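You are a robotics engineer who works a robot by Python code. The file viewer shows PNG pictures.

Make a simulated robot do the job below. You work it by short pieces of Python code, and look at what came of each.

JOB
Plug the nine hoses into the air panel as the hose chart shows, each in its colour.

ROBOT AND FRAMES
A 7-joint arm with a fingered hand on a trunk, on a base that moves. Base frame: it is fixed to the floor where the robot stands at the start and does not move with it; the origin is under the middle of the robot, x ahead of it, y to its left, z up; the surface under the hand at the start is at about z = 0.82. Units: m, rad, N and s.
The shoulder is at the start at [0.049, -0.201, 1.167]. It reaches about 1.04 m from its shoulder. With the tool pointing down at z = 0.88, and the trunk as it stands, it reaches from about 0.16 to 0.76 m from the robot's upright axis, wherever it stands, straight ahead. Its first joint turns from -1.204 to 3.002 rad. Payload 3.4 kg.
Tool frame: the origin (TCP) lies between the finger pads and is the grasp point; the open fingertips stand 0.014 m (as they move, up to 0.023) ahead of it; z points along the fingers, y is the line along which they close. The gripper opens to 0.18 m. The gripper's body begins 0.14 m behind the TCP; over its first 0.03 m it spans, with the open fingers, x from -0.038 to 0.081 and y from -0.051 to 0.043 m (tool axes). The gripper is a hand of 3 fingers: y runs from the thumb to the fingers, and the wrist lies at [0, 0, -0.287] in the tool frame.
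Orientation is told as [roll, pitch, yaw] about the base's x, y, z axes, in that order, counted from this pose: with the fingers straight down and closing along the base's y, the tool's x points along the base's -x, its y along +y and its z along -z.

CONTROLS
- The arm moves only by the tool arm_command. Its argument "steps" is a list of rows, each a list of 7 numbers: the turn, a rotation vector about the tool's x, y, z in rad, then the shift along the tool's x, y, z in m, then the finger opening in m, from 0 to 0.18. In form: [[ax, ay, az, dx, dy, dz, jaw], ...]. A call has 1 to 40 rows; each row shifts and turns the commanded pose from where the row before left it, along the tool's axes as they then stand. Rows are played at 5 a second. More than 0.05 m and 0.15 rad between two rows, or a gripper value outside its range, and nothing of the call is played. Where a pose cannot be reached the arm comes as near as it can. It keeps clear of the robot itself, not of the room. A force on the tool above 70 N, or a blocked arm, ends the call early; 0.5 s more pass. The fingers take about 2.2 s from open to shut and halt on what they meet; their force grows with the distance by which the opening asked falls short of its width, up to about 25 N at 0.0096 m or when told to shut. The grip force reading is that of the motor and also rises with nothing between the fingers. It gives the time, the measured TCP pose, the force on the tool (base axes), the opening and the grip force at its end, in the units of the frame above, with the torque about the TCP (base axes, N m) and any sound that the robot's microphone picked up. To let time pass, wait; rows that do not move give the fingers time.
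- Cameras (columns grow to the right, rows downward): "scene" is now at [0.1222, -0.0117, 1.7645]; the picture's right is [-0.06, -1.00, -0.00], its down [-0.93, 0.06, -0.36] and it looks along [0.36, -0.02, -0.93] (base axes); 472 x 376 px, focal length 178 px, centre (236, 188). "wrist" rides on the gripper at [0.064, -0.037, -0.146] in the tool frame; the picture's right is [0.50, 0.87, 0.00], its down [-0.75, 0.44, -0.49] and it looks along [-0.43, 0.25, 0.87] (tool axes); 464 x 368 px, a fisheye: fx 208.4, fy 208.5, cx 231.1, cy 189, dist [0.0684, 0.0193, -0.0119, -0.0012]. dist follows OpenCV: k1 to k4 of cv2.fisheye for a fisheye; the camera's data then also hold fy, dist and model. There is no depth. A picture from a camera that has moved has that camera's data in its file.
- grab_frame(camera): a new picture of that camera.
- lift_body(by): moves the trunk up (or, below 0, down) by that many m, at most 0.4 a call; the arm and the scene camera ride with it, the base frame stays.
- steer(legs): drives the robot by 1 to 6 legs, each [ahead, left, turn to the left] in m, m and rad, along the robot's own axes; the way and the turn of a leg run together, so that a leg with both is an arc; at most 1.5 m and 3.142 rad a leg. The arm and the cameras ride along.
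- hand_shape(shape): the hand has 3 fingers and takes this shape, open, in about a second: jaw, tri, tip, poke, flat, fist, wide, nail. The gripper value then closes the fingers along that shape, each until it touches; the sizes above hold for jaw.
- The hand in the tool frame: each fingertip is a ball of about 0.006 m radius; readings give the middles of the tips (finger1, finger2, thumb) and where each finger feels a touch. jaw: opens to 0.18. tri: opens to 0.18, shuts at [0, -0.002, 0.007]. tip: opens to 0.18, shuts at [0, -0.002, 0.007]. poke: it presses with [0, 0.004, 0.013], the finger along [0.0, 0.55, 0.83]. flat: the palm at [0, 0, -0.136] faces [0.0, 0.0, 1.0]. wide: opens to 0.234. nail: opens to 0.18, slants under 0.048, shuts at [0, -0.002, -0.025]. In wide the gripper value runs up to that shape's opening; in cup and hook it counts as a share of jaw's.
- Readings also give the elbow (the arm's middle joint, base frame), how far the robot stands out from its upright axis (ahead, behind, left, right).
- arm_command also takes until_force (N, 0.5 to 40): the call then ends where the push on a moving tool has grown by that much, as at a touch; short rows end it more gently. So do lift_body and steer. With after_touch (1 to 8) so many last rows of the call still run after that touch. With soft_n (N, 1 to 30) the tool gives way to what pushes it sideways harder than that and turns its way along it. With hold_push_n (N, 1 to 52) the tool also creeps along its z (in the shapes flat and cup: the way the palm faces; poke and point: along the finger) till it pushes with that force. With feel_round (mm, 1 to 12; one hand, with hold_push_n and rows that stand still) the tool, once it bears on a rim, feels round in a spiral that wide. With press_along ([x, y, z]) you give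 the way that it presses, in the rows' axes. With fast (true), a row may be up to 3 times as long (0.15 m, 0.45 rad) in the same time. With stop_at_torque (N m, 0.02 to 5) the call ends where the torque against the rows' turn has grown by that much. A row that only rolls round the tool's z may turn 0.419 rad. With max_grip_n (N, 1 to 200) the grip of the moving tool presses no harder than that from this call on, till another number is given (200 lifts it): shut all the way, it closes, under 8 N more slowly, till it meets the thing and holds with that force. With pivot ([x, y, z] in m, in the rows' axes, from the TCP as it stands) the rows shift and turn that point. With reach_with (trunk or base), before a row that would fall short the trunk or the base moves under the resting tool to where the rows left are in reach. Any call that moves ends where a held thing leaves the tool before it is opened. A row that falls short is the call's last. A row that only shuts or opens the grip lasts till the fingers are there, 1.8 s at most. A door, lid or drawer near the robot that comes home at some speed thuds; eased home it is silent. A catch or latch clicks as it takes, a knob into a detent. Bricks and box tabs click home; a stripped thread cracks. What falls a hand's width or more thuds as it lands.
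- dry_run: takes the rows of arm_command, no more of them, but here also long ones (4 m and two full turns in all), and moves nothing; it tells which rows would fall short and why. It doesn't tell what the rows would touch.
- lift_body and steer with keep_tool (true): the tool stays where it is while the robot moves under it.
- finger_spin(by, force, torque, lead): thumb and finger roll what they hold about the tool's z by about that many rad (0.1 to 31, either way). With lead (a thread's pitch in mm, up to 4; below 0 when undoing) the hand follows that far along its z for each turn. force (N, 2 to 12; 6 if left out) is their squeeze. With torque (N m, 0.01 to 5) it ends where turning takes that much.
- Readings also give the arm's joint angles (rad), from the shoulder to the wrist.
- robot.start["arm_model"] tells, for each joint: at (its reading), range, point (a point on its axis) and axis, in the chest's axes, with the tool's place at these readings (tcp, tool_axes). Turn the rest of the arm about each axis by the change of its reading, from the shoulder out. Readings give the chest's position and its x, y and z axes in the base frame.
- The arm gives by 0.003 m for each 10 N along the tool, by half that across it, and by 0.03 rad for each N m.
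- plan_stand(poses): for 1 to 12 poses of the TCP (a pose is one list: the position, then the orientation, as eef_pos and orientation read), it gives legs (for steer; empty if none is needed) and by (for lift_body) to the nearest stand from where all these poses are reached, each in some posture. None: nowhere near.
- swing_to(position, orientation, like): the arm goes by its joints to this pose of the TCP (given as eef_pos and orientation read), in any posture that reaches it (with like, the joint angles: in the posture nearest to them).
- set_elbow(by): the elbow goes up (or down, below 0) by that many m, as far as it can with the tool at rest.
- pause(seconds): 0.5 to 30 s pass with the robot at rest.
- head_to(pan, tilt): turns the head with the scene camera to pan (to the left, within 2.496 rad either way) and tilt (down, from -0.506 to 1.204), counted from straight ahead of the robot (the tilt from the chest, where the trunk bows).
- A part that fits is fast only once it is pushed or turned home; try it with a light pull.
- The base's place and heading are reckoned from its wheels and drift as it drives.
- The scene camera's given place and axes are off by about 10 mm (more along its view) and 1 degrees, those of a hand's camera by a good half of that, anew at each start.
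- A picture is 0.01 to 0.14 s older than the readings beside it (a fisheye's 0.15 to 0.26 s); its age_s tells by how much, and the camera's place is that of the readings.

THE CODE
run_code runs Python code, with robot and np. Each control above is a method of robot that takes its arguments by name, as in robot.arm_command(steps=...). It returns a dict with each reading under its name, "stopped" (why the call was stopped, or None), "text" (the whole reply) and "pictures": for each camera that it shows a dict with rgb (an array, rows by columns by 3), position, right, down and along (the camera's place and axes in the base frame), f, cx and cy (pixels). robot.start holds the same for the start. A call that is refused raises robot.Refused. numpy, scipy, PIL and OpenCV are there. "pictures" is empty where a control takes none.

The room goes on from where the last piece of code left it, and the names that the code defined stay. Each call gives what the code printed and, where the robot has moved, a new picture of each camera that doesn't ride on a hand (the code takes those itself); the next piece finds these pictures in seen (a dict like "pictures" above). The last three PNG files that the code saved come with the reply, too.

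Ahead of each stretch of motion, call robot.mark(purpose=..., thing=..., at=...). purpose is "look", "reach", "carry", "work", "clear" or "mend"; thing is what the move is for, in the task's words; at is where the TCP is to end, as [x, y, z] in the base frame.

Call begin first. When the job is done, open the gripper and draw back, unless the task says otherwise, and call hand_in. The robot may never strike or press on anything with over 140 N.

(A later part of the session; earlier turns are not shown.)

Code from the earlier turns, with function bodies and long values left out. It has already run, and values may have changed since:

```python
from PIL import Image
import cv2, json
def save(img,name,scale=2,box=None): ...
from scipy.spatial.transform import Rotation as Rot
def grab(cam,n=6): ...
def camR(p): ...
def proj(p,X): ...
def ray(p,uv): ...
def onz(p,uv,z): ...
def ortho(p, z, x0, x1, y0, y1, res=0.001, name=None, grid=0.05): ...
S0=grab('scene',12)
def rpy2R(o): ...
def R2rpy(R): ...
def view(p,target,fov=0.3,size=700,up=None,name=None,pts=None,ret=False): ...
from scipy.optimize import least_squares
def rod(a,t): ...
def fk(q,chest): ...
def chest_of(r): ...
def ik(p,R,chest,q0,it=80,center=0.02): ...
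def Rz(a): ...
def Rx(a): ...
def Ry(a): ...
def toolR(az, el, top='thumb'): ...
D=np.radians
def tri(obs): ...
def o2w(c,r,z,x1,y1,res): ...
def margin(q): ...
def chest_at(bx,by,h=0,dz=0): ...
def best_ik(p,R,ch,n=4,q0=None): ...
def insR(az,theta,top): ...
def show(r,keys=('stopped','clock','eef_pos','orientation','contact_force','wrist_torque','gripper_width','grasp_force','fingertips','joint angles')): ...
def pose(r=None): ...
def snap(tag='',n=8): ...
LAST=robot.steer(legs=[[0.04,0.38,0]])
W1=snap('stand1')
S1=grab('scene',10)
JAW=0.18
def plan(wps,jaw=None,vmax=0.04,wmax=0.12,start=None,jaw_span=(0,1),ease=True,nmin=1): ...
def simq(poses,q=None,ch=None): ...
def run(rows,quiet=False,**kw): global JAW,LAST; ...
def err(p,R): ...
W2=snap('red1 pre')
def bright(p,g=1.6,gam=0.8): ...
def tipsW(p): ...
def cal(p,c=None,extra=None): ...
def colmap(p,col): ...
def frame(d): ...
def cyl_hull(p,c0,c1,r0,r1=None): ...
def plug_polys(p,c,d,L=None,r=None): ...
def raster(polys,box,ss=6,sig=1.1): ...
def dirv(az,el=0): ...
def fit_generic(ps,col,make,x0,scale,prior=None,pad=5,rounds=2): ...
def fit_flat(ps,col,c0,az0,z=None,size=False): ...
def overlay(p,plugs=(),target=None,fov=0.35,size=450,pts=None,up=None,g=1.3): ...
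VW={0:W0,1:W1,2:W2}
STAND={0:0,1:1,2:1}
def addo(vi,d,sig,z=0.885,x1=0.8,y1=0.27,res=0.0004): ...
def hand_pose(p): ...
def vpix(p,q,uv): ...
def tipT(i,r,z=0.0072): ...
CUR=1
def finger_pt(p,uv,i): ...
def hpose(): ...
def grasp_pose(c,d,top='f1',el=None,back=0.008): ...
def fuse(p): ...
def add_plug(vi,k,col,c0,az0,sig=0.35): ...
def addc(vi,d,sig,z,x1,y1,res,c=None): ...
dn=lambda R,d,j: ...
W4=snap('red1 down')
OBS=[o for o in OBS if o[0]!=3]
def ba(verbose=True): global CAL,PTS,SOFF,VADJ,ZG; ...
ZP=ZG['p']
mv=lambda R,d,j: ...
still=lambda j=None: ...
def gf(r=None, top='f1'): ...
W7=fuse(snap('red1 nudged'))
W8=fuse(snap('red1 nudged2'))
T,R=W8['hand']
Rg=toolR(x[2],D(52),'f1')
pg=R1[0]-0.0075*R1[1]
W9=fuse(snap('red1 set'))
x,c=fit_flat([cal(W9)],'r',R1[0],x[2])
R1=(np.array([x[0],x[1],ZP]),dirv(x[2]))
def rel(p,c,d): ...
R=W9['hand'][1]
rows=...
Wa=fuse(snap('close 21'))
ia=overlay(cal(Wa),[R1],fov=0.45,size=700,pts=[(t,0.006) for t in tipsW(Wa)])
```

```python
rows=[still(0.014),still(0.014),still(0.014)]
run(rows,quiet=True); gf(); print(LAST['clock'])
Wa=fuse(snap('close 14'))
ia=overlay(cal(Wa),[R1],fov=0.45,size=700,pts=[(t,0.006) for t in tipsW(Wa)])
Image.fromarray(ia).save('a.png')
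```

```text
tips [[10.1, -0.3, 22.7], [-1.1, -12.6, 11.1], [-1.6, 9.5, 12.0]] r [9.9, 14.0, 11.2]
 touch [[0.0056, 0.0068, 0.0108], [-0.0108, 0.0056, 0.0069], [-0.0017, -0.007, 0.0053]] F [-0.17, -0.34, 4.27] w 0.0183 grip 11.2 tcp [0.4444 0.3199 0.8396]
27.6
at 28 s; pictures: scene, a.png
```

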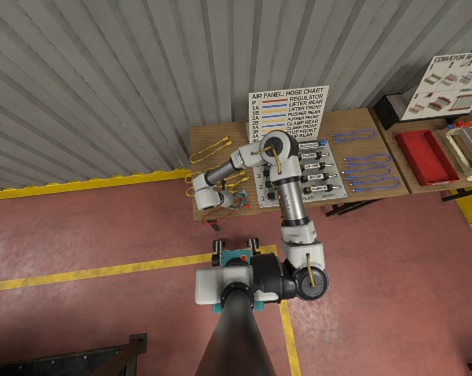

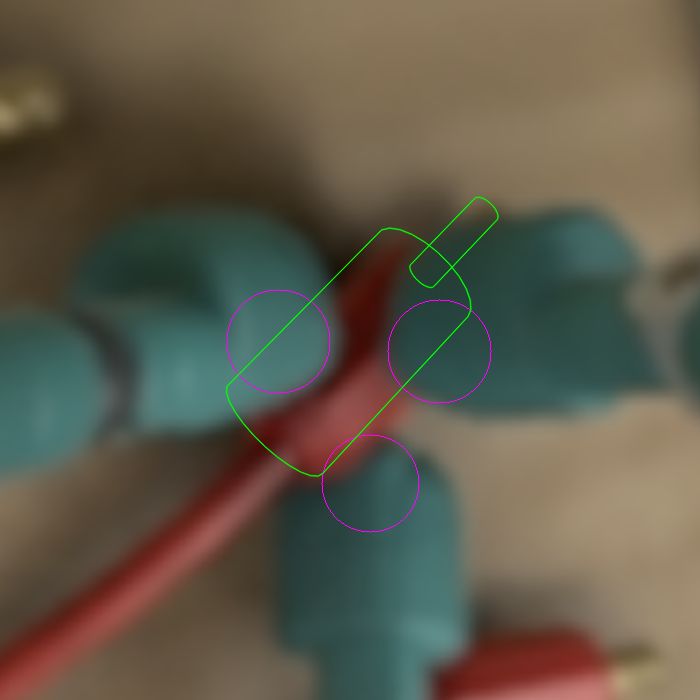

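```python
robot.mark(purpose='carry',thing='red hose, first plug to port P',at=[0.7175,0.1212,0.91])
R=Wa['hand'][1]
rows=[mv(R,[0,0,0.004],JAW),mv(R,[0,0,0.008],JAW),mv(R,[0.002,0,0.012],JAW),mv(R,[0.003,0,0.012],JAW),mv(R,[0.002,0,0.006],JAW),still(),still()]
run(rows); gf()
Wb=fuse(snap('lifted'))
view(bright(cal(Wb),1.3),Wb['hand'][0],0.5,900,pts=[(t,0.006) for t in tipsW(Wb)],name='a.png')
save(bright(Wb,1.3)['rgb'],'w.png',2.5)
```

```text
clock: 29.6
eef_pos: [0.4516, 0.3204, 0.8792]
orientation: [0.372, 0.56, 2.628]
contact_force: [0.5, -0.5, -0.2]
mean force: [-0.21, -0.02, -0.07]
wrist_torque: [-0.01, 0.01, -0.01]
gripper_width: 0.017
grasp_force: 5.3
fingertips: [[0.007, 0.0043, 0.0051], [-0.0116, 0.0078, 0.006], [0.0004, -0.0117, 0.0058]]
touch: [[0.0036, 0.0062, 0.0116], [-0.0101, 0.0043, 0.0073], [-0.0025, -0.0092, 0.0061]]
joint angles: [2.098, -0.012, -2.133, 1.895, -1.457, 1.569, 0.791]
joints allow a turn about the tool's z of: [2.443, -3.665]
 tips [[9.6, -0.2, 60.2], [-1.1, -12.6, 50.7], [-0.8, 10.3, 51.2]] r [8.2, 14.0, 11.7]
 touch [[0.0036, 0.0062, 0.0116], [-0.0101, 0.0043, 0.0073], [-0.0025, -0.0092, 0.0061]] F [-0.21, -0.02, -0.07] w 0.017 grip 5.3 tcp [0.4516 0.3204 0.8792]
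at 30 s; pictures: scene, a.png, w.png
```

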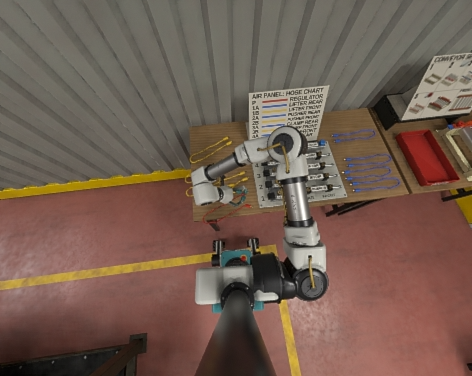

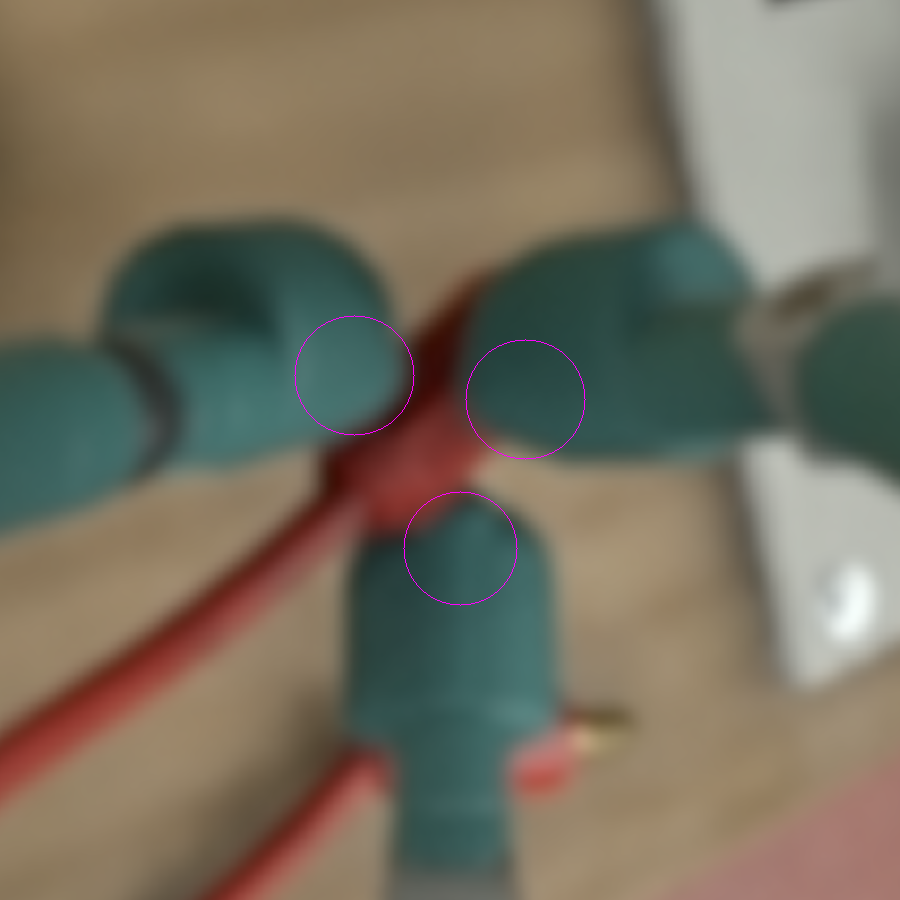

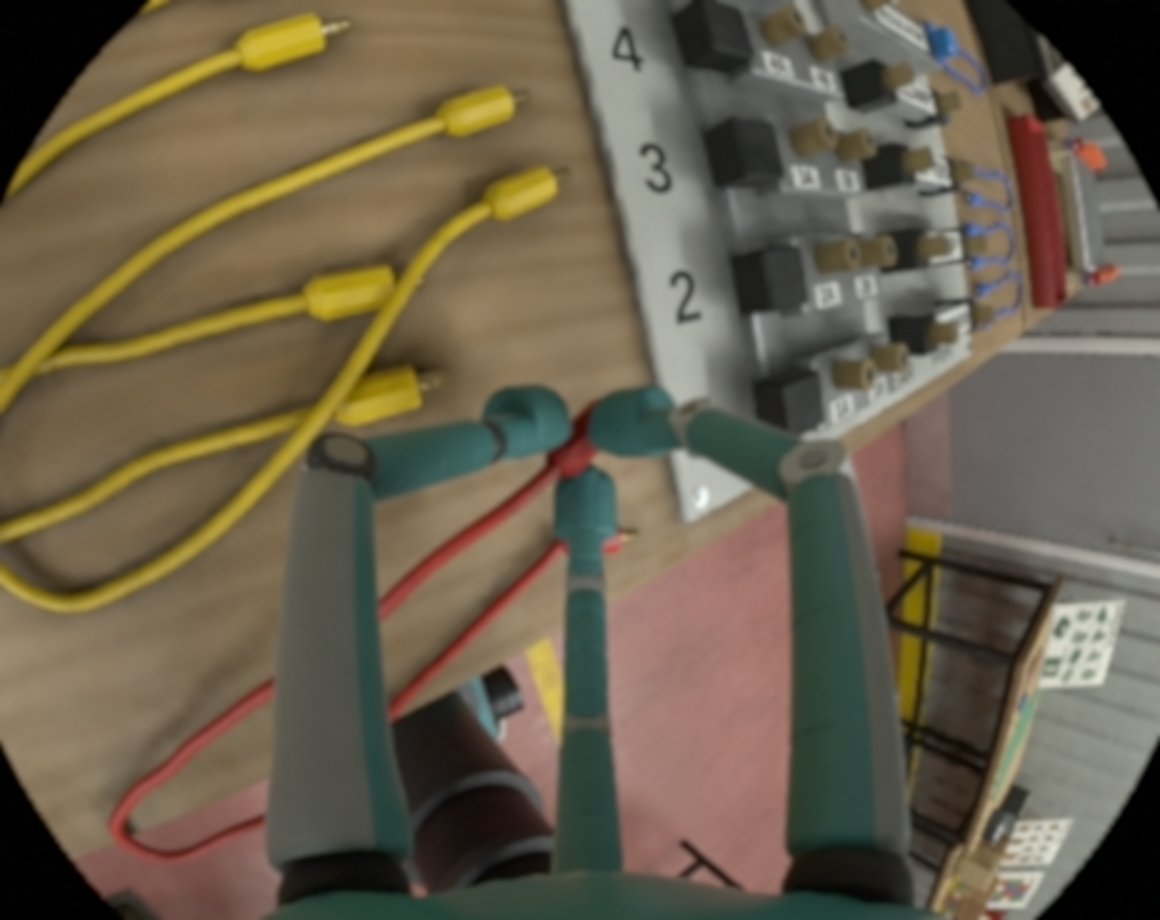

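```python
run([still(0.010),still(0.010),still(0.010)],quiet=True); gf(); print(LAST['fingertips'],LAST['clock'])
Wc=fuse(snap('firm'))
view(bright(cal(Wc),1.3),Wc['hand'][0],0.5,900,pts=[(t,0.006) for t in tipsW(Wc)],name='a.png');
```

```text
tips [[6.0, -1.1, 59.3], [-2.1, -12.4, 49.6], [-0.7, 9.1, 51.9]] r [5.0, 14.5, 10.4]
 touch [[0.0009, 0.0029, 0.0096], [-0.0095, 0.004, 0.0062], [-0.0019, -0.0076, 0.0059]] F [-0.05, -0.15, 0.01] w 0.0173 grip 13.7 tcp [0.4515 0.3204 0.8791]
[[0.0037, 0.0034, 0.0035], [-0.0127, 0.007, 0.0062], [0.0003, -0.0104, 0.0053]] 31.4
at 32 s; pictures: scene, a.png
```

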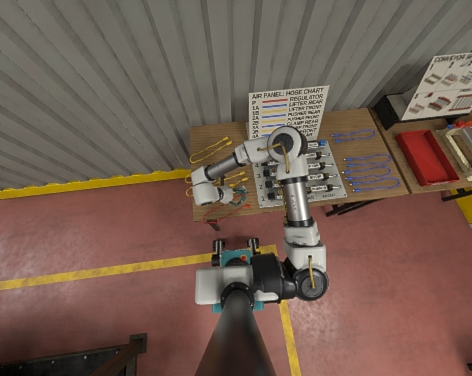

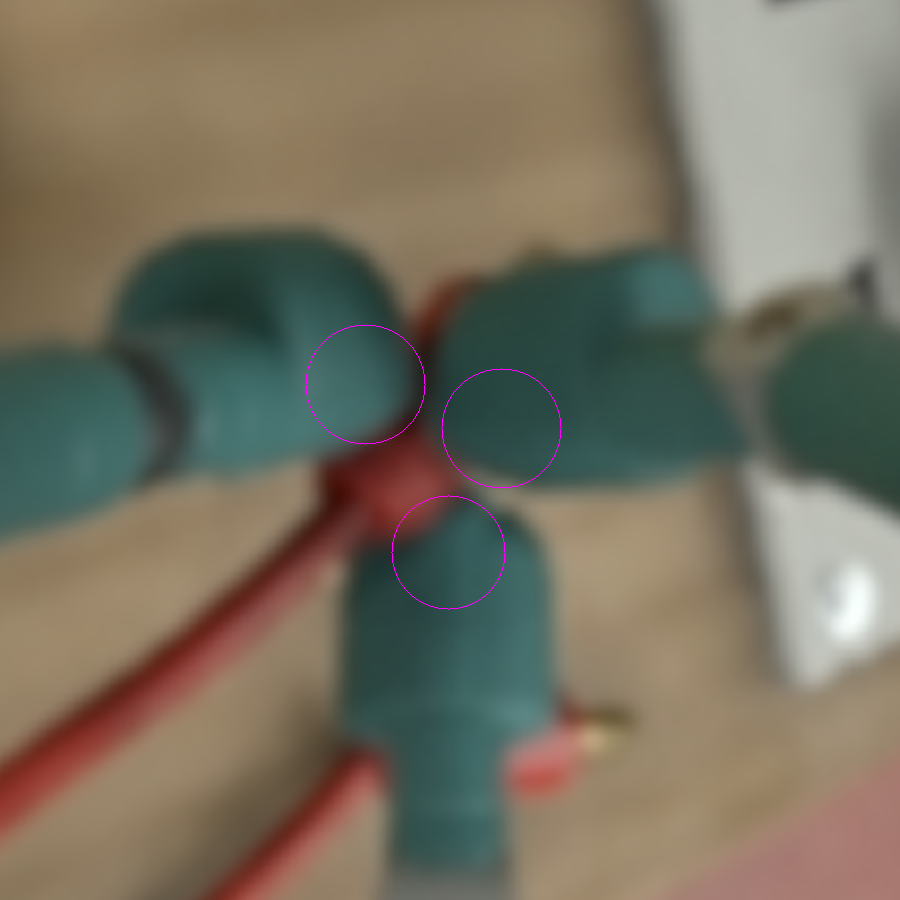

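```python
def toolcam(p):
    # the calibrated camera in the tool frame (constant)
    T,R=p['hand']; q=cal(p); o=dict(q); o['position']=R.T@(q['position']-T)
    for k in('right','down','along'): o[k]=R.T@q[k]
    return o
PINL=0.0125; BL=0.028; BR=0.0076
def tview(p,plug=None,fov=0.36,size=900,g=1.5,pts=None):
    q=view(bright(toolcam(p),g),[0,0,0.012],fov,size,ret=True,pts=pts); im=q['rgb']
    if plug is not None:
        c,d=plug
        for P in [cyl_hull(q,c-d*BL/2,c+d*BL/2,BR),cyl_hull(q,c+d*BL/2,c+d*(BL/2+PINL),0.002),cyl_hull(q,c-d*(BL/2+0.005),c-d*(BL/2+0.0049),0.003)]:
            cv2.polylines(im,[np.round(P*16).astype(np.int32)],True,(0,255,0),1,cv2.LINE_AA,4)
    return q
Wc2=fuse(snap('firm',24))
q=tview(Wc2); im=q['rgb'].copy()
for k in range(0,900,100):
    for j in range(0,900,100): cv2.drawMarker(im,(k,j),(255,255,255),0,6,1)
Image.fromarray(im).save('a.png')
```

```text
at 32 s; pictures: a.png
```

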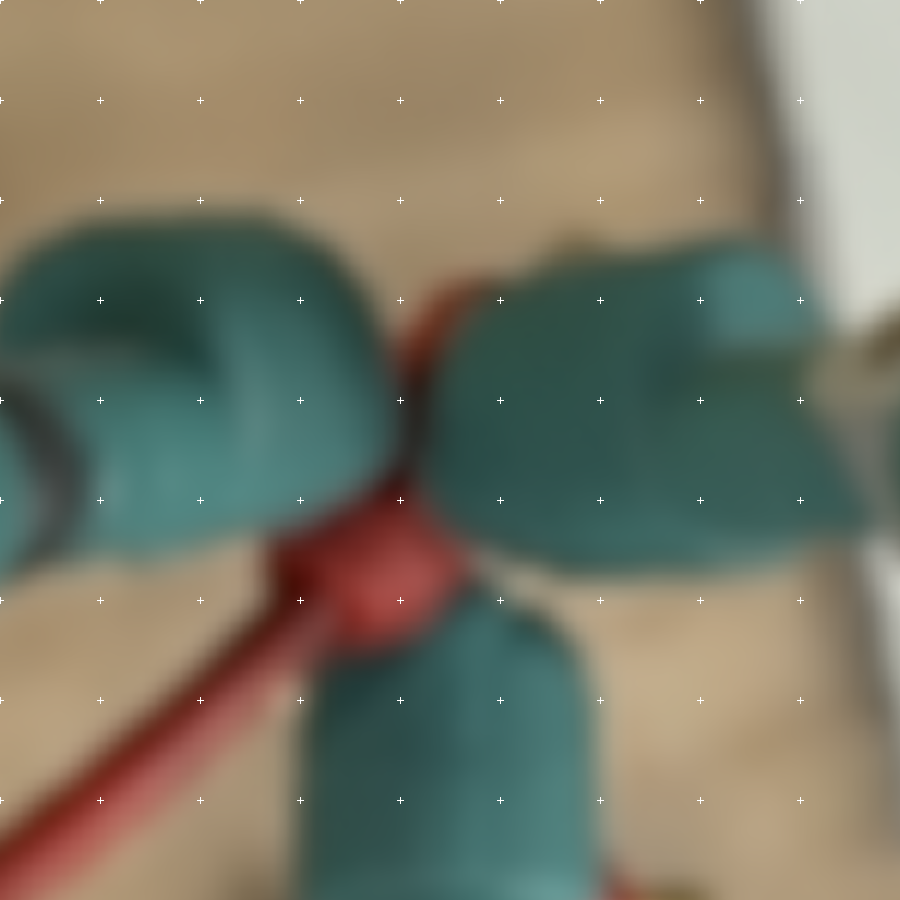

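```python
def solve_held(q,tip_px,rear_px,touch=None,top=0,verbose=True,stip=8,srear=8):
    tc=[None if t is None else np.array(t) for t in (touch or LAST['touch'])]
    sides=[t for i,t in enumerate(tc) if i!=top and t is not None]
    def un(x):
        d=np.array([x[3],x[4],1.]); return x[:3],d/np.linalg.norm(d)
    def res(x):
        c,d=un(x); r=[]
        if tip_px is not None: r+=list((proj(q,c+d*(BL/2+PINL-0.001))-tip_px)/stip)
        r+=list((proj(q,c-d*BL/2)-rear_px)/srear)
        off=lambda t:(t-c)-((t-c)@d)*d
        if len(sides)==2: r+=list(off((sides[0]+sides[1])/2)/0.0012)
        for t in tc:
            if t is not None: r.append((np.linalg.norm(off(t))-0.0066)/0.0012)
        return np.array(r)
    a=D([30,150,270][top]); s=least_squares(res,[-0.003*np.cos(a),-0.003*np.sin(a),0.012,0.6*np.cos(a),0.6*np.sin(a)],x_scale=[1e-3]*3+[0.05]*2)
    c,d=un(s.x)
    if verbose:
        f=np.array([np.cos(a),np.sin(a),0]); l=np.array([np.sin(a),-np.cos(a),0])
        print('centre',(c*1000).round(1),'theta %.1f side %.1f'%(np.degrees(np.arctan2(d@f,d[2])),np.degrees(np.arcsin(d@l))),'tip',((c+d*(BL/2+PINL))*1000).round(1),'res',res(s.x).round(1))
        print(' touches along the axis',[None if t is None else round(float((t-c)@d*1000),1) for t in tc])
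    return c,d
HELD=solve_held(q,(578,255),(372,548))
Image.fromarray(tview(Wc2,HELD,pts=[(np.array(t),0.0007) for t in LAST['touch']])['rgb']).save('a.png')
```

```text
centre [-0.9  0.8 17.1] theta 29.1 side 0.3 tip [10.4  7.1 40.3] res [-0.   0.   0.1  0.   0.3  0.3 -0.3 -0.5  0.4  0.2]
 touches along the axis [-5.3, -12.4, -12.3]
at 32 s; pictures: a.png
```

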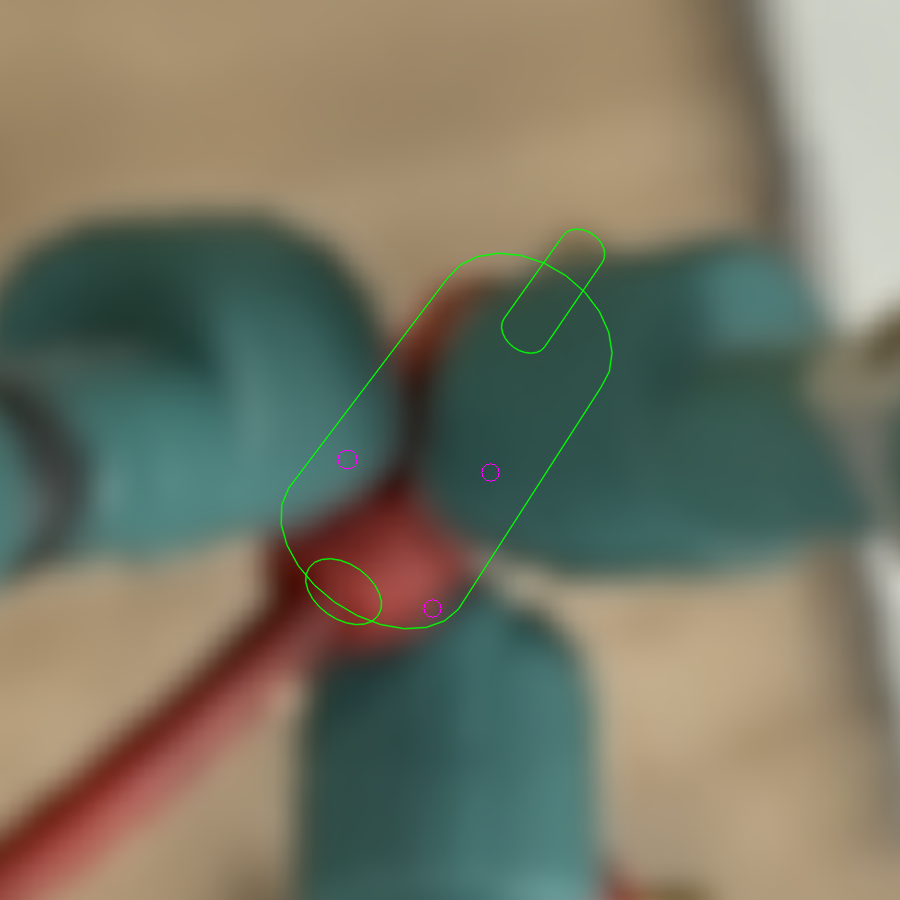

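```python
def hex_hull(p,c,d,L,r,roll=0):
    a,b=frame(d); t=roll+np.arange(6)*np.pi/3; ring=np.outer(np.cos(t),a)+np.outer(np.sin(t),b)
    return cv2.convexHull(proj(p,np.vstack([c-d*L/2+r*ring,c+d*L/2+r*ring])).astype(np.float32))[:,0]
def plug_polys(p,c,d,L=None,r=None):
    L=L or BL; r=r or BR
    return [hex_hull(p,c,d,L,r) if abs(d[2])<0.2 else cyl_hull(p,c-d*L/2,c+d*L/2,r*0.95),cyl_hull(p,c-d*(L/2+0.016),c-d*L/2,0.003)]
ims=[]
for k,ps,a in [('yb',[W8,Wb,W4],-71),('ya',[Wb,W8,W2],-73),('yc',[W7,W8,Wb],-70)]:
    cs=[cal(p) for p in ps]
    x,c=fit_generic(cs,'y',lambda x:(np.array([x[0],x[1],x[5]]),dirv(x[2]),x[3],x[4]),[*PTS[k][:2],D(a),0.03,0.008,ZP],[1e-3,1e-3,0.05,1e-3,5e-4,1e-3]); print(k,x.round(4),c)
    row=[]
    for p in cs:
        cc=np.array([x[0],x[1],x[5]]); d=dirv(x[2]); qq=view(bright(p,1.3),cc,0.28,330,ret=True); im=qq['rgb']
        for P in [hex_hull(qq,cc,d,x[3],x[4]),cyl_hull(qq,cc+d*x[3]/2,cc+d*(x[3]/2+0.012),0.002)]: cv2.polylines(im,[np.round(P*16).astype(np.int32)],True,(0,255,0),1,cv2.LINE_AA,4)
        row.append(im)
    ims.append(np.hstack(row))
Image.fromarray(np.vstack(ims)).save('a.png')
```

```text
yb [ 0.5954  0.3112 -1.2454  0.0299  0.0086  0.8247] 26.105793464183808
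ya [ 0.6241  0.389  -1.283   0.0292  0.0091  0.8301] 19.736229654550552
yc [ 0.5573  0.2969 -1.216   0.0312  0.0082  0.8241] 25.96962367773056
at 32 s; pictures: a.png
```

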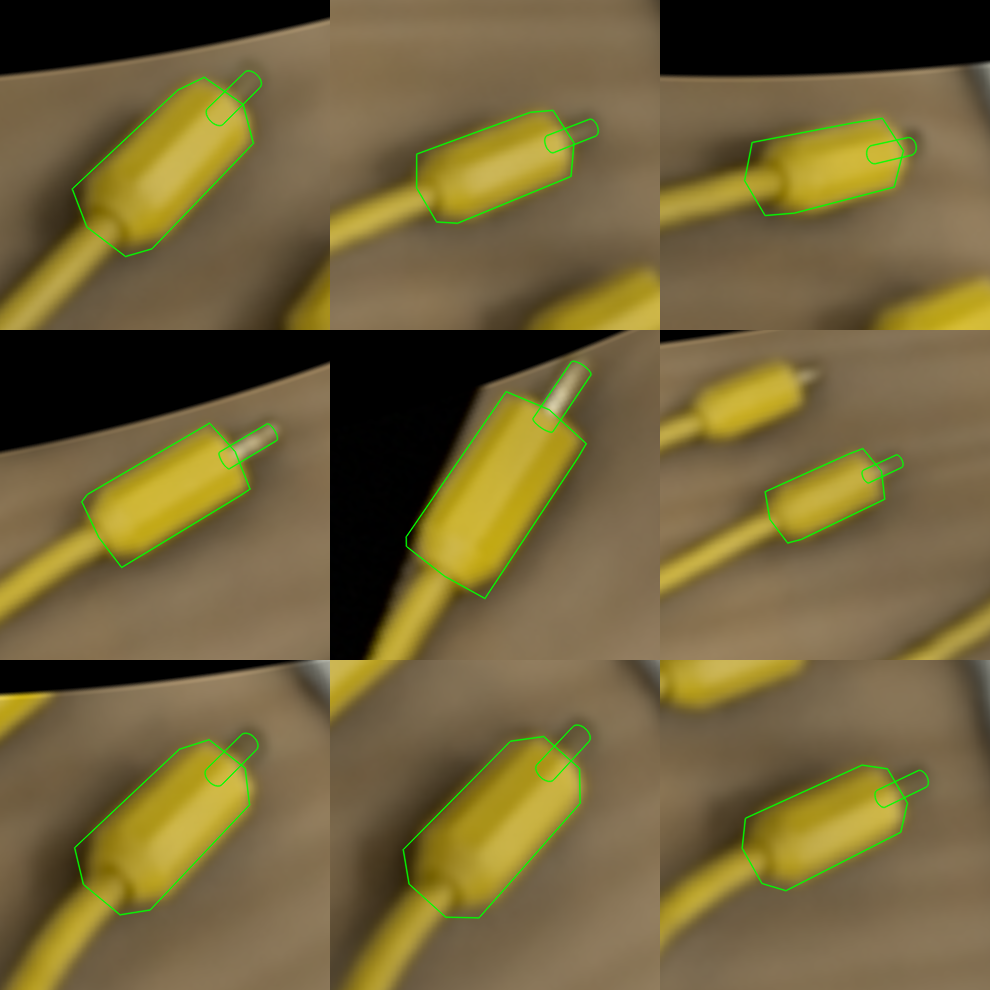

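```python
print('chart top left',tri([(cal(W1),np.array([433,824])/2.5),(S0,(174,90.5)),(S1,(248,92))]).round(3),'top right',tri([(cal(W1),np.array([4,634])/2.5),(S0,(255.5,83)),(S1,(330,85.5))]).round(3),'bottom left',onz(cal(W1),np.array([519,528])/2.5,0.823).round(3))
def ins_R(held,az):
    c,d=held; zt=np.array([0,0,1.]); u=zt-(zt@d)*d; u/=np.linalg.norm(u)   # tool z's part across the plug
    A=np.c_[d,u,np.cross(d,u)]; dw=np.array([0,0,-1.]); uw=dirv(az); B=np.c_[dw,uw,np.cross(dw,uw)]
    return B@A.T
def tip_of(held): c,d=held; return c+d*(BL/2+PINL)
def ins_pose(held,az,tipw): R=ins_R(held,az); return np.array(tipw)-R@tip_of(held),R
def slerp(Ra,Rb,t): return Ra@Rot.from_rotvec(t*Rot.from_matrix(Ra.T@Rb).as_rotvec()).as_matrix()
T,R=Wc2['hand']
for azd in (30,50,70):
    pe,Re=ins_pose(HELD,D(azd),PTS['P']+[0,0,0.022])
    wps=[([0.48,0.31,1.01],slerp(R,Re,0.3)),([0.61,0.2,1.04],slerp(R,Re,0.7)),(pe+[-0.005,0,0.03],Re),(pe,Re)]
    rows,poses=plan(wps,start=(T,R),vmax=0.035,wmax=0.12)
    qs=simq(poses); print(azd,len(rows),np.degrees(Rot.from_matrix(R.T@Re).magnitude()).round(),qs[-1][0].round(2),max(e for q,e in qs),min(margin(q) for q,e in qs),robot.dry_run(steps=rows)['text'].split('\n')[0])
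```

```text
chart top left [0.938 0.261 1.084] top right [ 0.965 -0.171  1.082] bottom left [0.768 0.254 0.823]
30 19 104.0 [ 1.71  1.09 -1.59  1.56 -1.52  1.09  1.  ] 9.904518734030416e-16 0.39262731929899797 every row is in reach
50 18 91.0 [ 1.66  1.06 -1.57  1.4  -1.29  1.14  0.47] 5.81097076424586e-16 0.3976360149275595 every row is in reach
70 17 79.0 [ 1.65  0.97 -1.58  1.19 -1.12  1.29 -0.02] 6.027196114026546e-16 0.400676024672348 every row is in reach
at 32 s; pictures: scene
```

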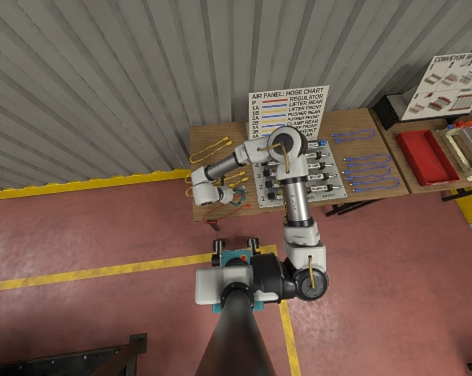

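```python
pe,Re=ins_pose(HELD,D(60),PTS['P']+[0,0,0.022])
wps=[([0.48,0.31,1.01],slerp(R,Re,0.3)),([0.61,0.2,1.04],slerp(R,Re,0.7)),(pe+[-0.005,0,0.03],Re),(pe,Re)]
rows,poses=plan(wps,start=(T,R),vmax=0.03,wmax=0.11)
robot.mark(purpose='carry',thing='red hose, first plug to port P',at=[float(v) for v in pe-[0,0,0.034]])
run(rows+[still(),still()]); gf()
Wd=fuse(snap('over P',16)); print((Wd['hand'][0]-pe)*1000,np.degrees(Rot.from_matrix(Wd['hand'][1]@Re.T).as_rotvec()).round(2))
T,R=Wd['hand']
Image.fromarray(tview(Wd,HELD,fov=0.5,pts=[(R.T@(PTS['P']-T),0.002),(R.T@(PTS['P']-T),0.008)])['rgb']).save('a.png')
save(bright(Wd,1.3)['rgb'],'w.png',2.5)
Sx=grab('scene',8); save(np.clip(Sx['rgb'],0,255),'s.png',5,(170,90,370,240))
```

```text
clock: 37.1
eef_pos: [0.713, 0.1128, 0.9468]
orientation: [-0.276, -0.435, 1.625]
contact_force: [-0.1, -0.7, -0.5]
mean force: [0.18, -0.05, -0.4]
wrist_torque: [-0.02, 0.0, -0.04]
gripper_width: 0.0168
grasp_force: 12.3
fingertips: [[0.005, 0.0029, 0.0043], [-0.0109, 0.0066, 0.0053], [0.0006, -0.01, 0.0057]]
touch: [[0.003, 0.002, 0.0094], [-0.01, 0.0041, 0.0062], [-0.0015, -0.0086, 0.0063]]
joint angles: [1.888, 1.023, -1.887, 1.361, -1.068, 1.103, 0.211]
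joints allow a turn about the tool's z of: [2.967, -3.142]
 tips [[-2.9, -0.0, 120.2], [7.9, 11.2, 125.1], [6.7, -8.9, 124.0]] r [5.8, 12.7, 10.0]
 touch [[0.003, 0.002, 0.0094], [-0.01, 0.0041, 0.0062], [-0.0015, -0.0086, 0.0063]] F [0.18, -0.05, -0.4] w 0.0168 grip 12.3 tcp [0.713  0.1128 0.9468]
[-0.47037639 -1.27919773  2.08657892] [-0.21 -0.47  0.06]
at 41 s; pictures: scene, a.png, w.png, s.png
```

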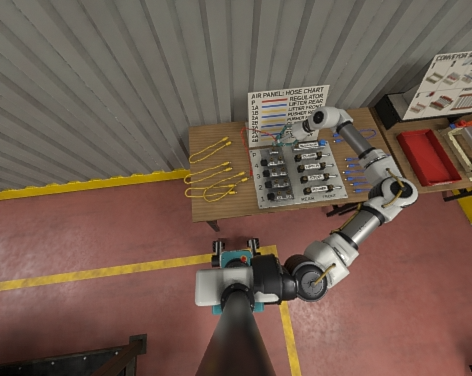

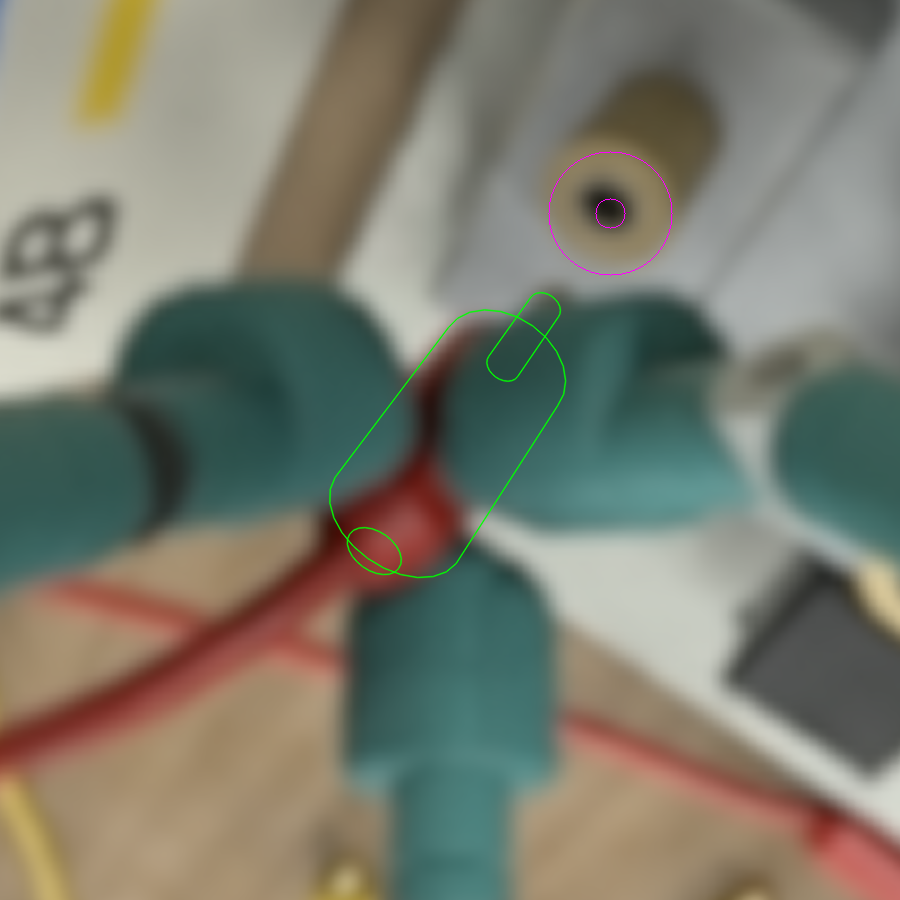

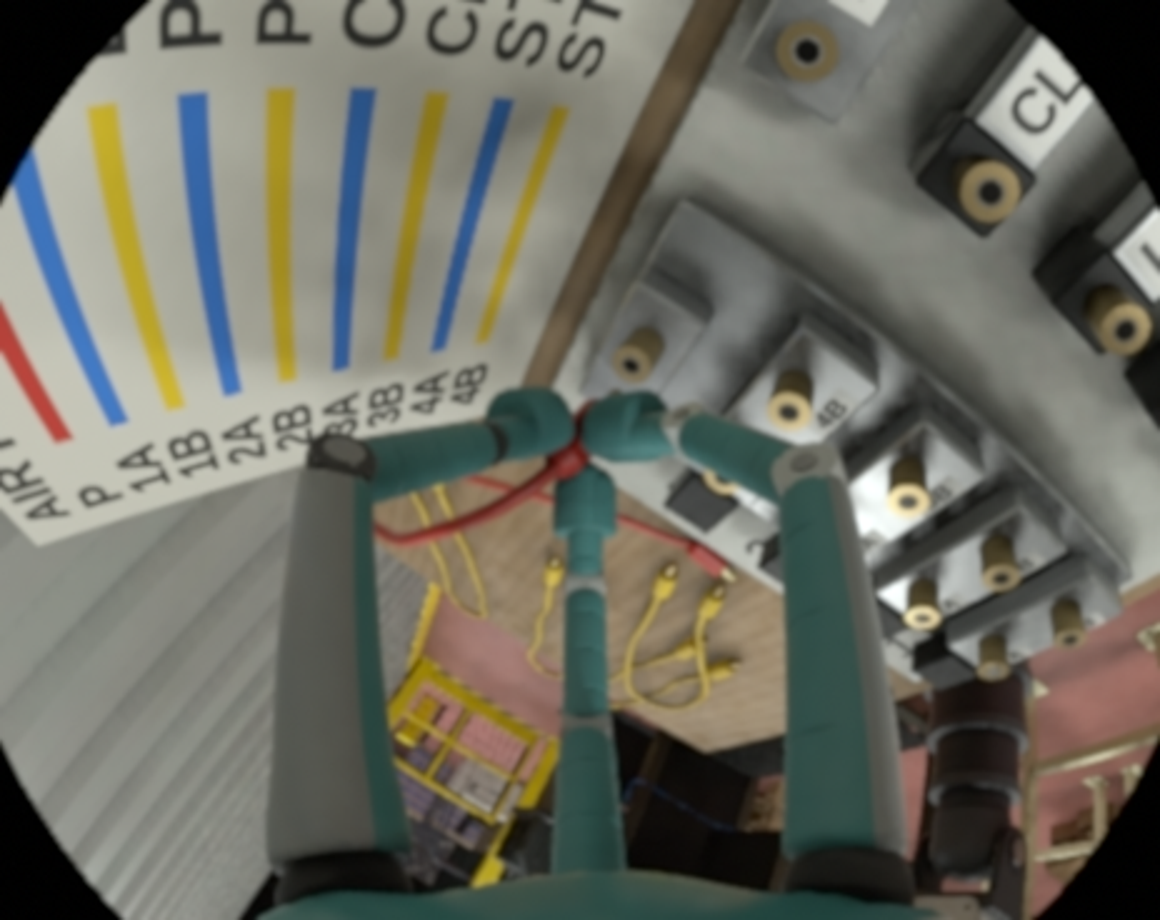

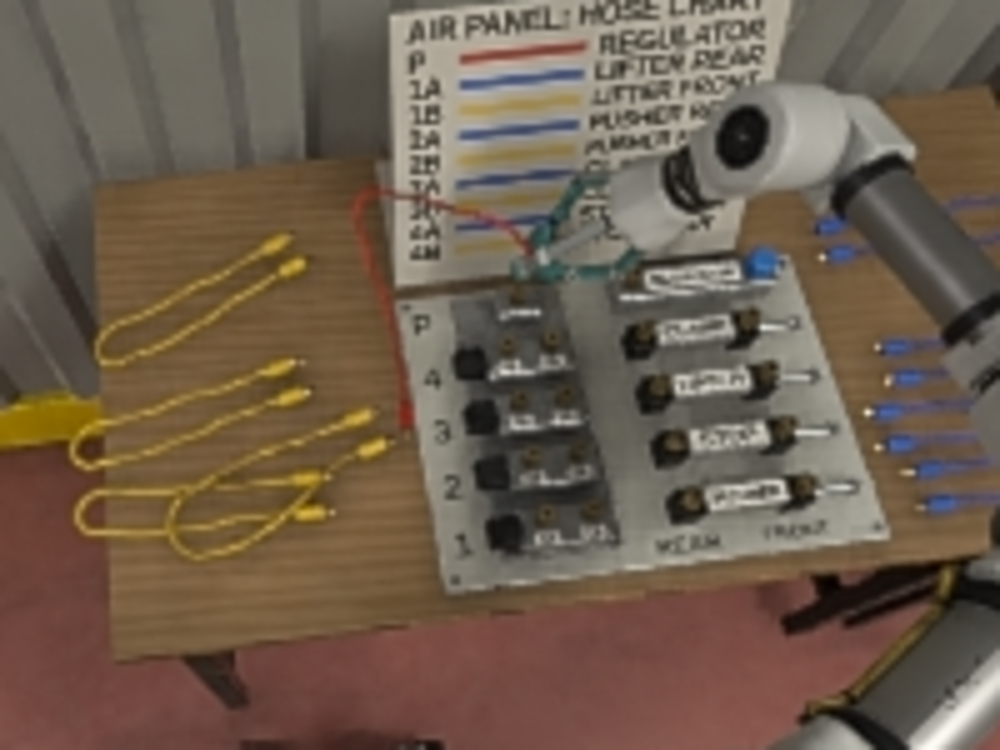

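```python
PORTN=['P','REG','1A','1B','2A','2B','3A','3B','4A','4B','PR','SR','LR','CR','PF','SF','LF','CF']
def find_port(p,X,half=0.012,res=0.0002,search=0.005):
    q=cal(p); n=int(2*half/res); g=(np.arange(n)-n/2+0.5)*res; Y,Xx=np.meshgrid(-g,-g)
    P=np.stack([X[0]+Xx,X[1]+Y,np.full_like(Xx,X[2])],-1); uv=proj(q,P).astype(np.float32)
    if uv.min()<2 or uv[...,0].max()>461 or uv[...,1].max()>365: return None
    im=cv2.remap(np.asarray(p['rgb'],np.float32),uv[...,0],uv[...,1],cv2.INTER_CUBIC); L=im[...,0]
    r=np.hypot(Xx,Y); k=np.where(r<0.0024,-1/(r<0.0024).sum(),0)+np.where((r>0.0042)&(r<0.0068),1/((r>0.0042)&(r<0.0068)).sum(),0)
    sc=cv2.filter2D(np.log(np.maximum(L,5)),-1,k.astype(np.float32)[1:,1:] if n%2==0 else k,borderType=cv2.BORDER_REPLICATE)
    sc[r>search]=-9; i,j=np.unravel_index(sc.argmax(),sc.shape)
    # centroid of the dark core
    rr=np.hypot(Xx-Xx[i,j],Y-Y[i,j]); ring=np.percentile(L[(rr>0.0042)&(rr<0.006)],25); core=L[rr<0.0015].mean()
    w=np.clip((ring+core)/2-L,0,None)*(rr<0.004)
    if w.sum()<=0: return None
    Xn=np.array([X[0]+(w*Xx).sum()/w.sum(),X[1]+(w*Y).sum()/w.sum(),X[2]])
    m=(rr>0.0042)&(rr<0.0068); brass=np.mean((im[...,0]-im[...,2])[m]>0.18*im[...,0][m])
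    vis=np.clip(im*1.4,0,255).astype(np.uint8).copy(); cv2.drawMarker(vis,(int(n/2-(Xn[1]-X[1])/res),int(n/2-(Xn[0]-X[0])/res)),(0,255,0),0,9,1)
    return Xn,proj(q,Xn),float(sc[i,j]),float(brass),vis
def add_ports(p,vi=None,names=None,minsc=0.25,name='b.png',search=0.005):
    if vi is None: vi=max(VW)+1
    VW[vi]=p; STAND[vi]=CUR; out=[]
    for k in names or PORTN:
        f=find_port(p,PTS[k],search=search)
        if f is None: continue
        Xn,uv,sc,br,vis=f; ok=sc>minsc and br>0.8
        if ok:
            OBS.append((vi,k,uv,0.3)); print(k,((Xn-PTS[k])[:2]*1000).round(1),round(sc,2),end=' | ')
            cv2.putText(vis,k,(2,12),0,0.45,(255,255,0),1); out.append(vis)
    print()
    if out and name: Image.fromarray(np.hstack(out)).save(name)
    return vi
add_ports(Wd)
ba()
```

```text
P [ 0.9 -0.5] 1.33 | REG [ 1.6 -3.1] 2.18 | 1B [ 0.6 -0.8] 0.61 | 2A [ 0.6 -1.2] 0.54 | 2B [ 0.4 -1. ] 0.93 | 3B [ 1.2 -0.6] 0.93 | 4B [1.2 0.3] 1.31 | CR [ 3.3 -1.6] 1.86 | 
view 0 None rms px 0.23 max 4A 0.55 adj [-0.  -0.   0.5  0.5 -0.1  0.1]
view 1 stand1 rms px 0.12 max 4B 0.38 adj [ 0.3 -1.1 -0.5 -0.7 -0.2 -0.3]
view 2 red1 pre rms px 0.17 max yc 0.44 adj [-0.6 -0.4  0.6 -2.1 -0.4  1.3]
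view 4 red1 down rms px 0.13 max r2 0.29 adj [ 0.2  0.2 -0.   0.2  0.1  0.6]
view 5 over P rms px 0.09 max 4B 0.18 adj [-0.3  0.2 -0.4  0.   0.  -0.5]
 tip [ 0.56 -0.24]
 tip [-0.18  0.31]
CAL mm/mrad [ -1.9   0.9 -12.2   4.1   1.6  -5.4] +- [0.8 0.9 1.4 2.8 3.2 3.3]
stands {0: array([ 1.2,  2.1, -3.7]), 1: array([0., 0., 0.])}
{'P': 0.882, 'REG': 0.8832, 'c': 0.8835, 'p': 0.8274, 's': 0.8271, 'v': 0.8819} [1.3 2.  1.2 0.8 1.  1. ]
{'1A': (0.4488, 0.1266), '1B': (0.4523, 0.0769), '2A': (0.5162, 0.1315), '2B': (0.52, 0.0816), '3A': (0.5838, 0.1362), '3B': (0.5873, 0.0863), '4A': (0.6519, 0.1411), '4B': (0.6553, 0.091), 'CF': (0.6716, -0.1376), 'CR': (0.6629, -0.0181), 'LF': (0.6037, -0.1422), 'LR': (0.5948, -0.023), 'P': (0.7183, 0.1208), 'PF': (0.4684, -0.1518), 'PR': (0.4599, -0.0321), 'REG': (0.7312, -0.0153), 'SF': (0.5361, -0.1469), 'SR': (0.5275, -0.0276), 'r1': (0.437, 0.338), 'r2': (0.4002, 0.3218), 's2': (0.5028, 0.2124), 's3': (0.571, 0.2172), 's4': (0.6391, 0.2214), 'sFL': (0.7372, 0.2449), 'sFR': (0.7715, -0.2166), 'sNL': (0.397, 0.221), 'ya': (0.625, 0.3881), 'yb': (0.5932, 0.3126), 'yc': (0.5555, 0.299), 'yd': (0.6631, 0.3994)}
at 41 s; pictures: b.png
```

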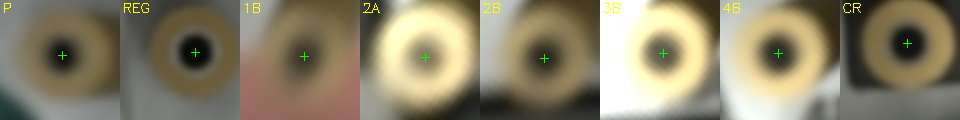

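```python
def gridded(im):
    im=im.copy()
    for k in range(0,im.shape[1],100):
        for j in range(0,im.shape[0],100): cv2.drawMarker(im,(k,j),(255,255,255),0,6,1)
    return im
q=tview(Wd); Image.fromarray(gridded(q['rgb'])).save('a.png')
```

```text
at 41 s; pictures: a.png
```

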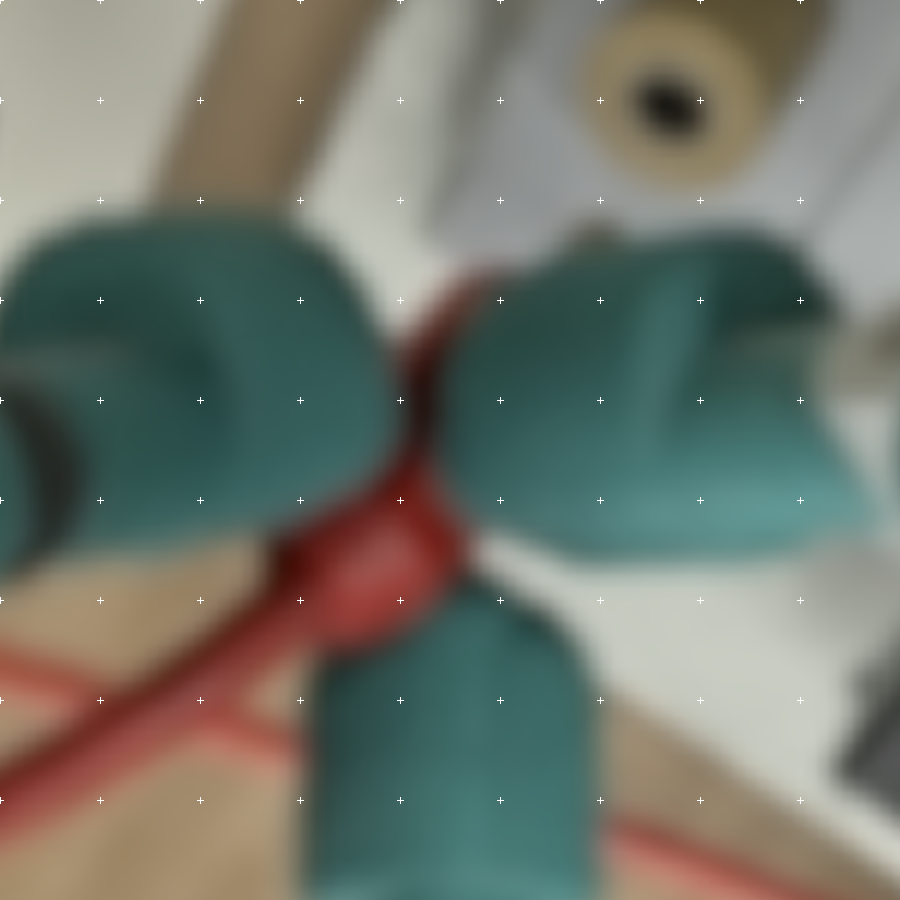

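```python
HELD=solve_held(q,(592,243),(367,556))
def port_seen(p,k):
    f=find_port(p,PTS[k]); return f[0]
Pp=port_seen(Wd,'P'); T,R=Wd['hand']
pe,Re=ins_pose(HELD,D(60),Pp+[0,0,0.005])
print('tip now',(T+R@tip_of(HELD)-Pp).round(4),'turn',np.degrees(Rot.from_matrix(R.T@Re).magnitude()).round(1))
rows,_=plan([(pe,Re)],start=(T,R),vmax=0.008,ease=False)
rows+=[mv(Re,[0,0,-0.002],JAW)]*11
robot.mark(purpose='work',thing='push red plug into port P',at=[float(v) for v in pe-[0,0,0.018]])
run(rows,until_force=3); gf()
We=fuse(snap('touch P',16)); T,R=We['hand']; print('tip - port',((T+R@tip_of(HELD)-Pp)*1000).round(1))
Image.fromarray(tview(We,HELD,fov=0.5,pts=[(R.T@(Pp-T),0.002),(R.T@(Pp-T),0.008)])['rgb']).save('a.png')
```

```text
centre [-0.3  0.5 15.7] theta 33.0 side 1.9 tip [12.6  7.  37.9] res [-0.  -0.  -0.  -0.   0.  -0.  -0.  -0.1  0.8  0.9]
 touches along the axis [-3.3, -11.8, -10.7]
tip now [-0.0014 -0.0041  0.0254] turn 5.0
clock: 44.0
eef_pos: [0.7134, 0.1143, 0.9177]
orientation: [-0.276, -0.513, 1.584]
contact_force: [0.0, 0.0, 0.6]
wrist_torque: [-0.03, 0.04, 0.02]
gripper_width: 0.0074
grasp_force: 7.7
fingertips: [[0.0042, 0.0015, 0.0048], [-0.0043, 0.0032, 0.0061], [0.0002, -0.0073, 0.005]]
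joint angles: [1.799, 1.052, -1.868, 1.367, -1.016, 1.018, 0.19]
joints allow a turn about the tool's z of: [2.967, -3.142]
stopped in row 9: the held thing left the tool; the commanded pose is now the measured one
 tips [[-1.1, -0.5, 91.3], [5.4, 4.8, 93.9], [5.2, -6.7, 95.1]] r [4.5, 5.4, 7.3]
 touch None F [0.0, 0.0, 0.6] w 0.0074 grip 7.7 tcp [0.7134 0.1143 0.9177]
tip - port [-0.7  0.6 -3.5]
at 44 s; pictures: scene, a.png
```

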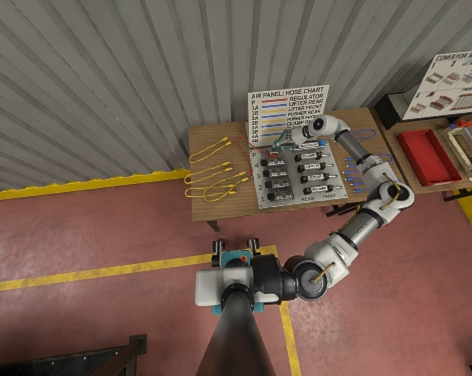

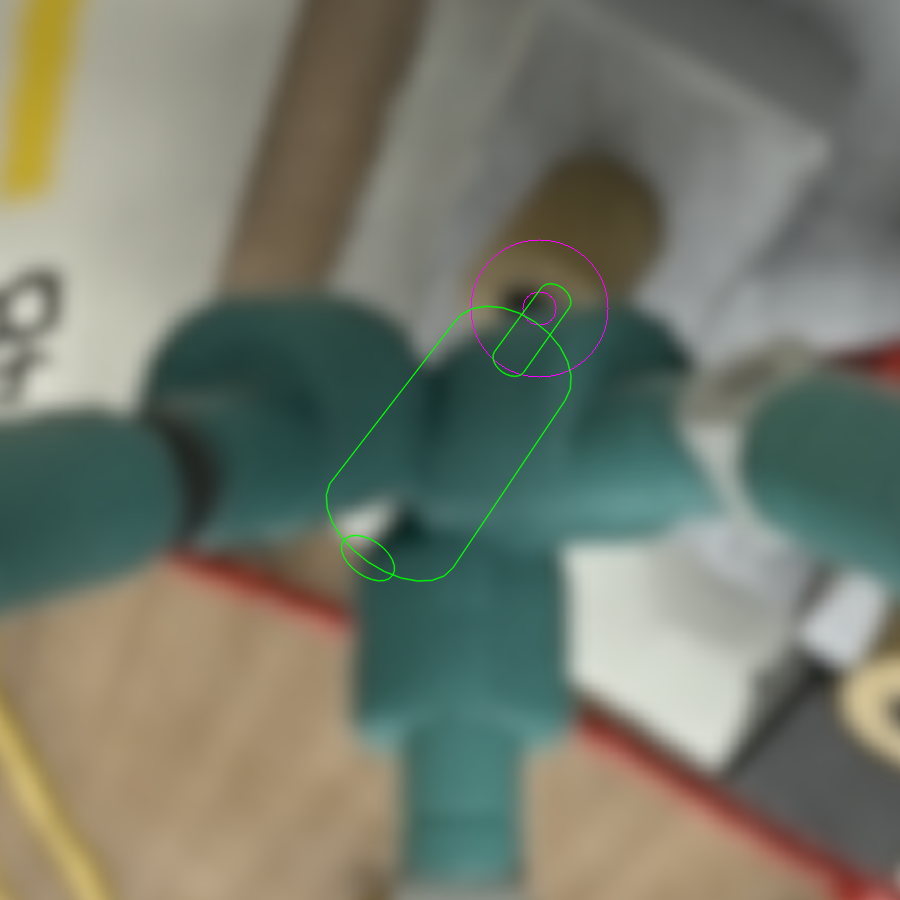

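```python
Wf=fuse(snap('lost',12)); save(bright(Wf,1.3)['rgb'],'w.png',2.5)
Sx=grab('scene',8); save(np.clip(Sx['rgb'],0,255),'s.png',6,(180,100,350,225))
print(np.abs(Wf['rgb']-We['rgb']).max())
```

```text
1.8125
at 44 s; pictures: w.png, s.png
```

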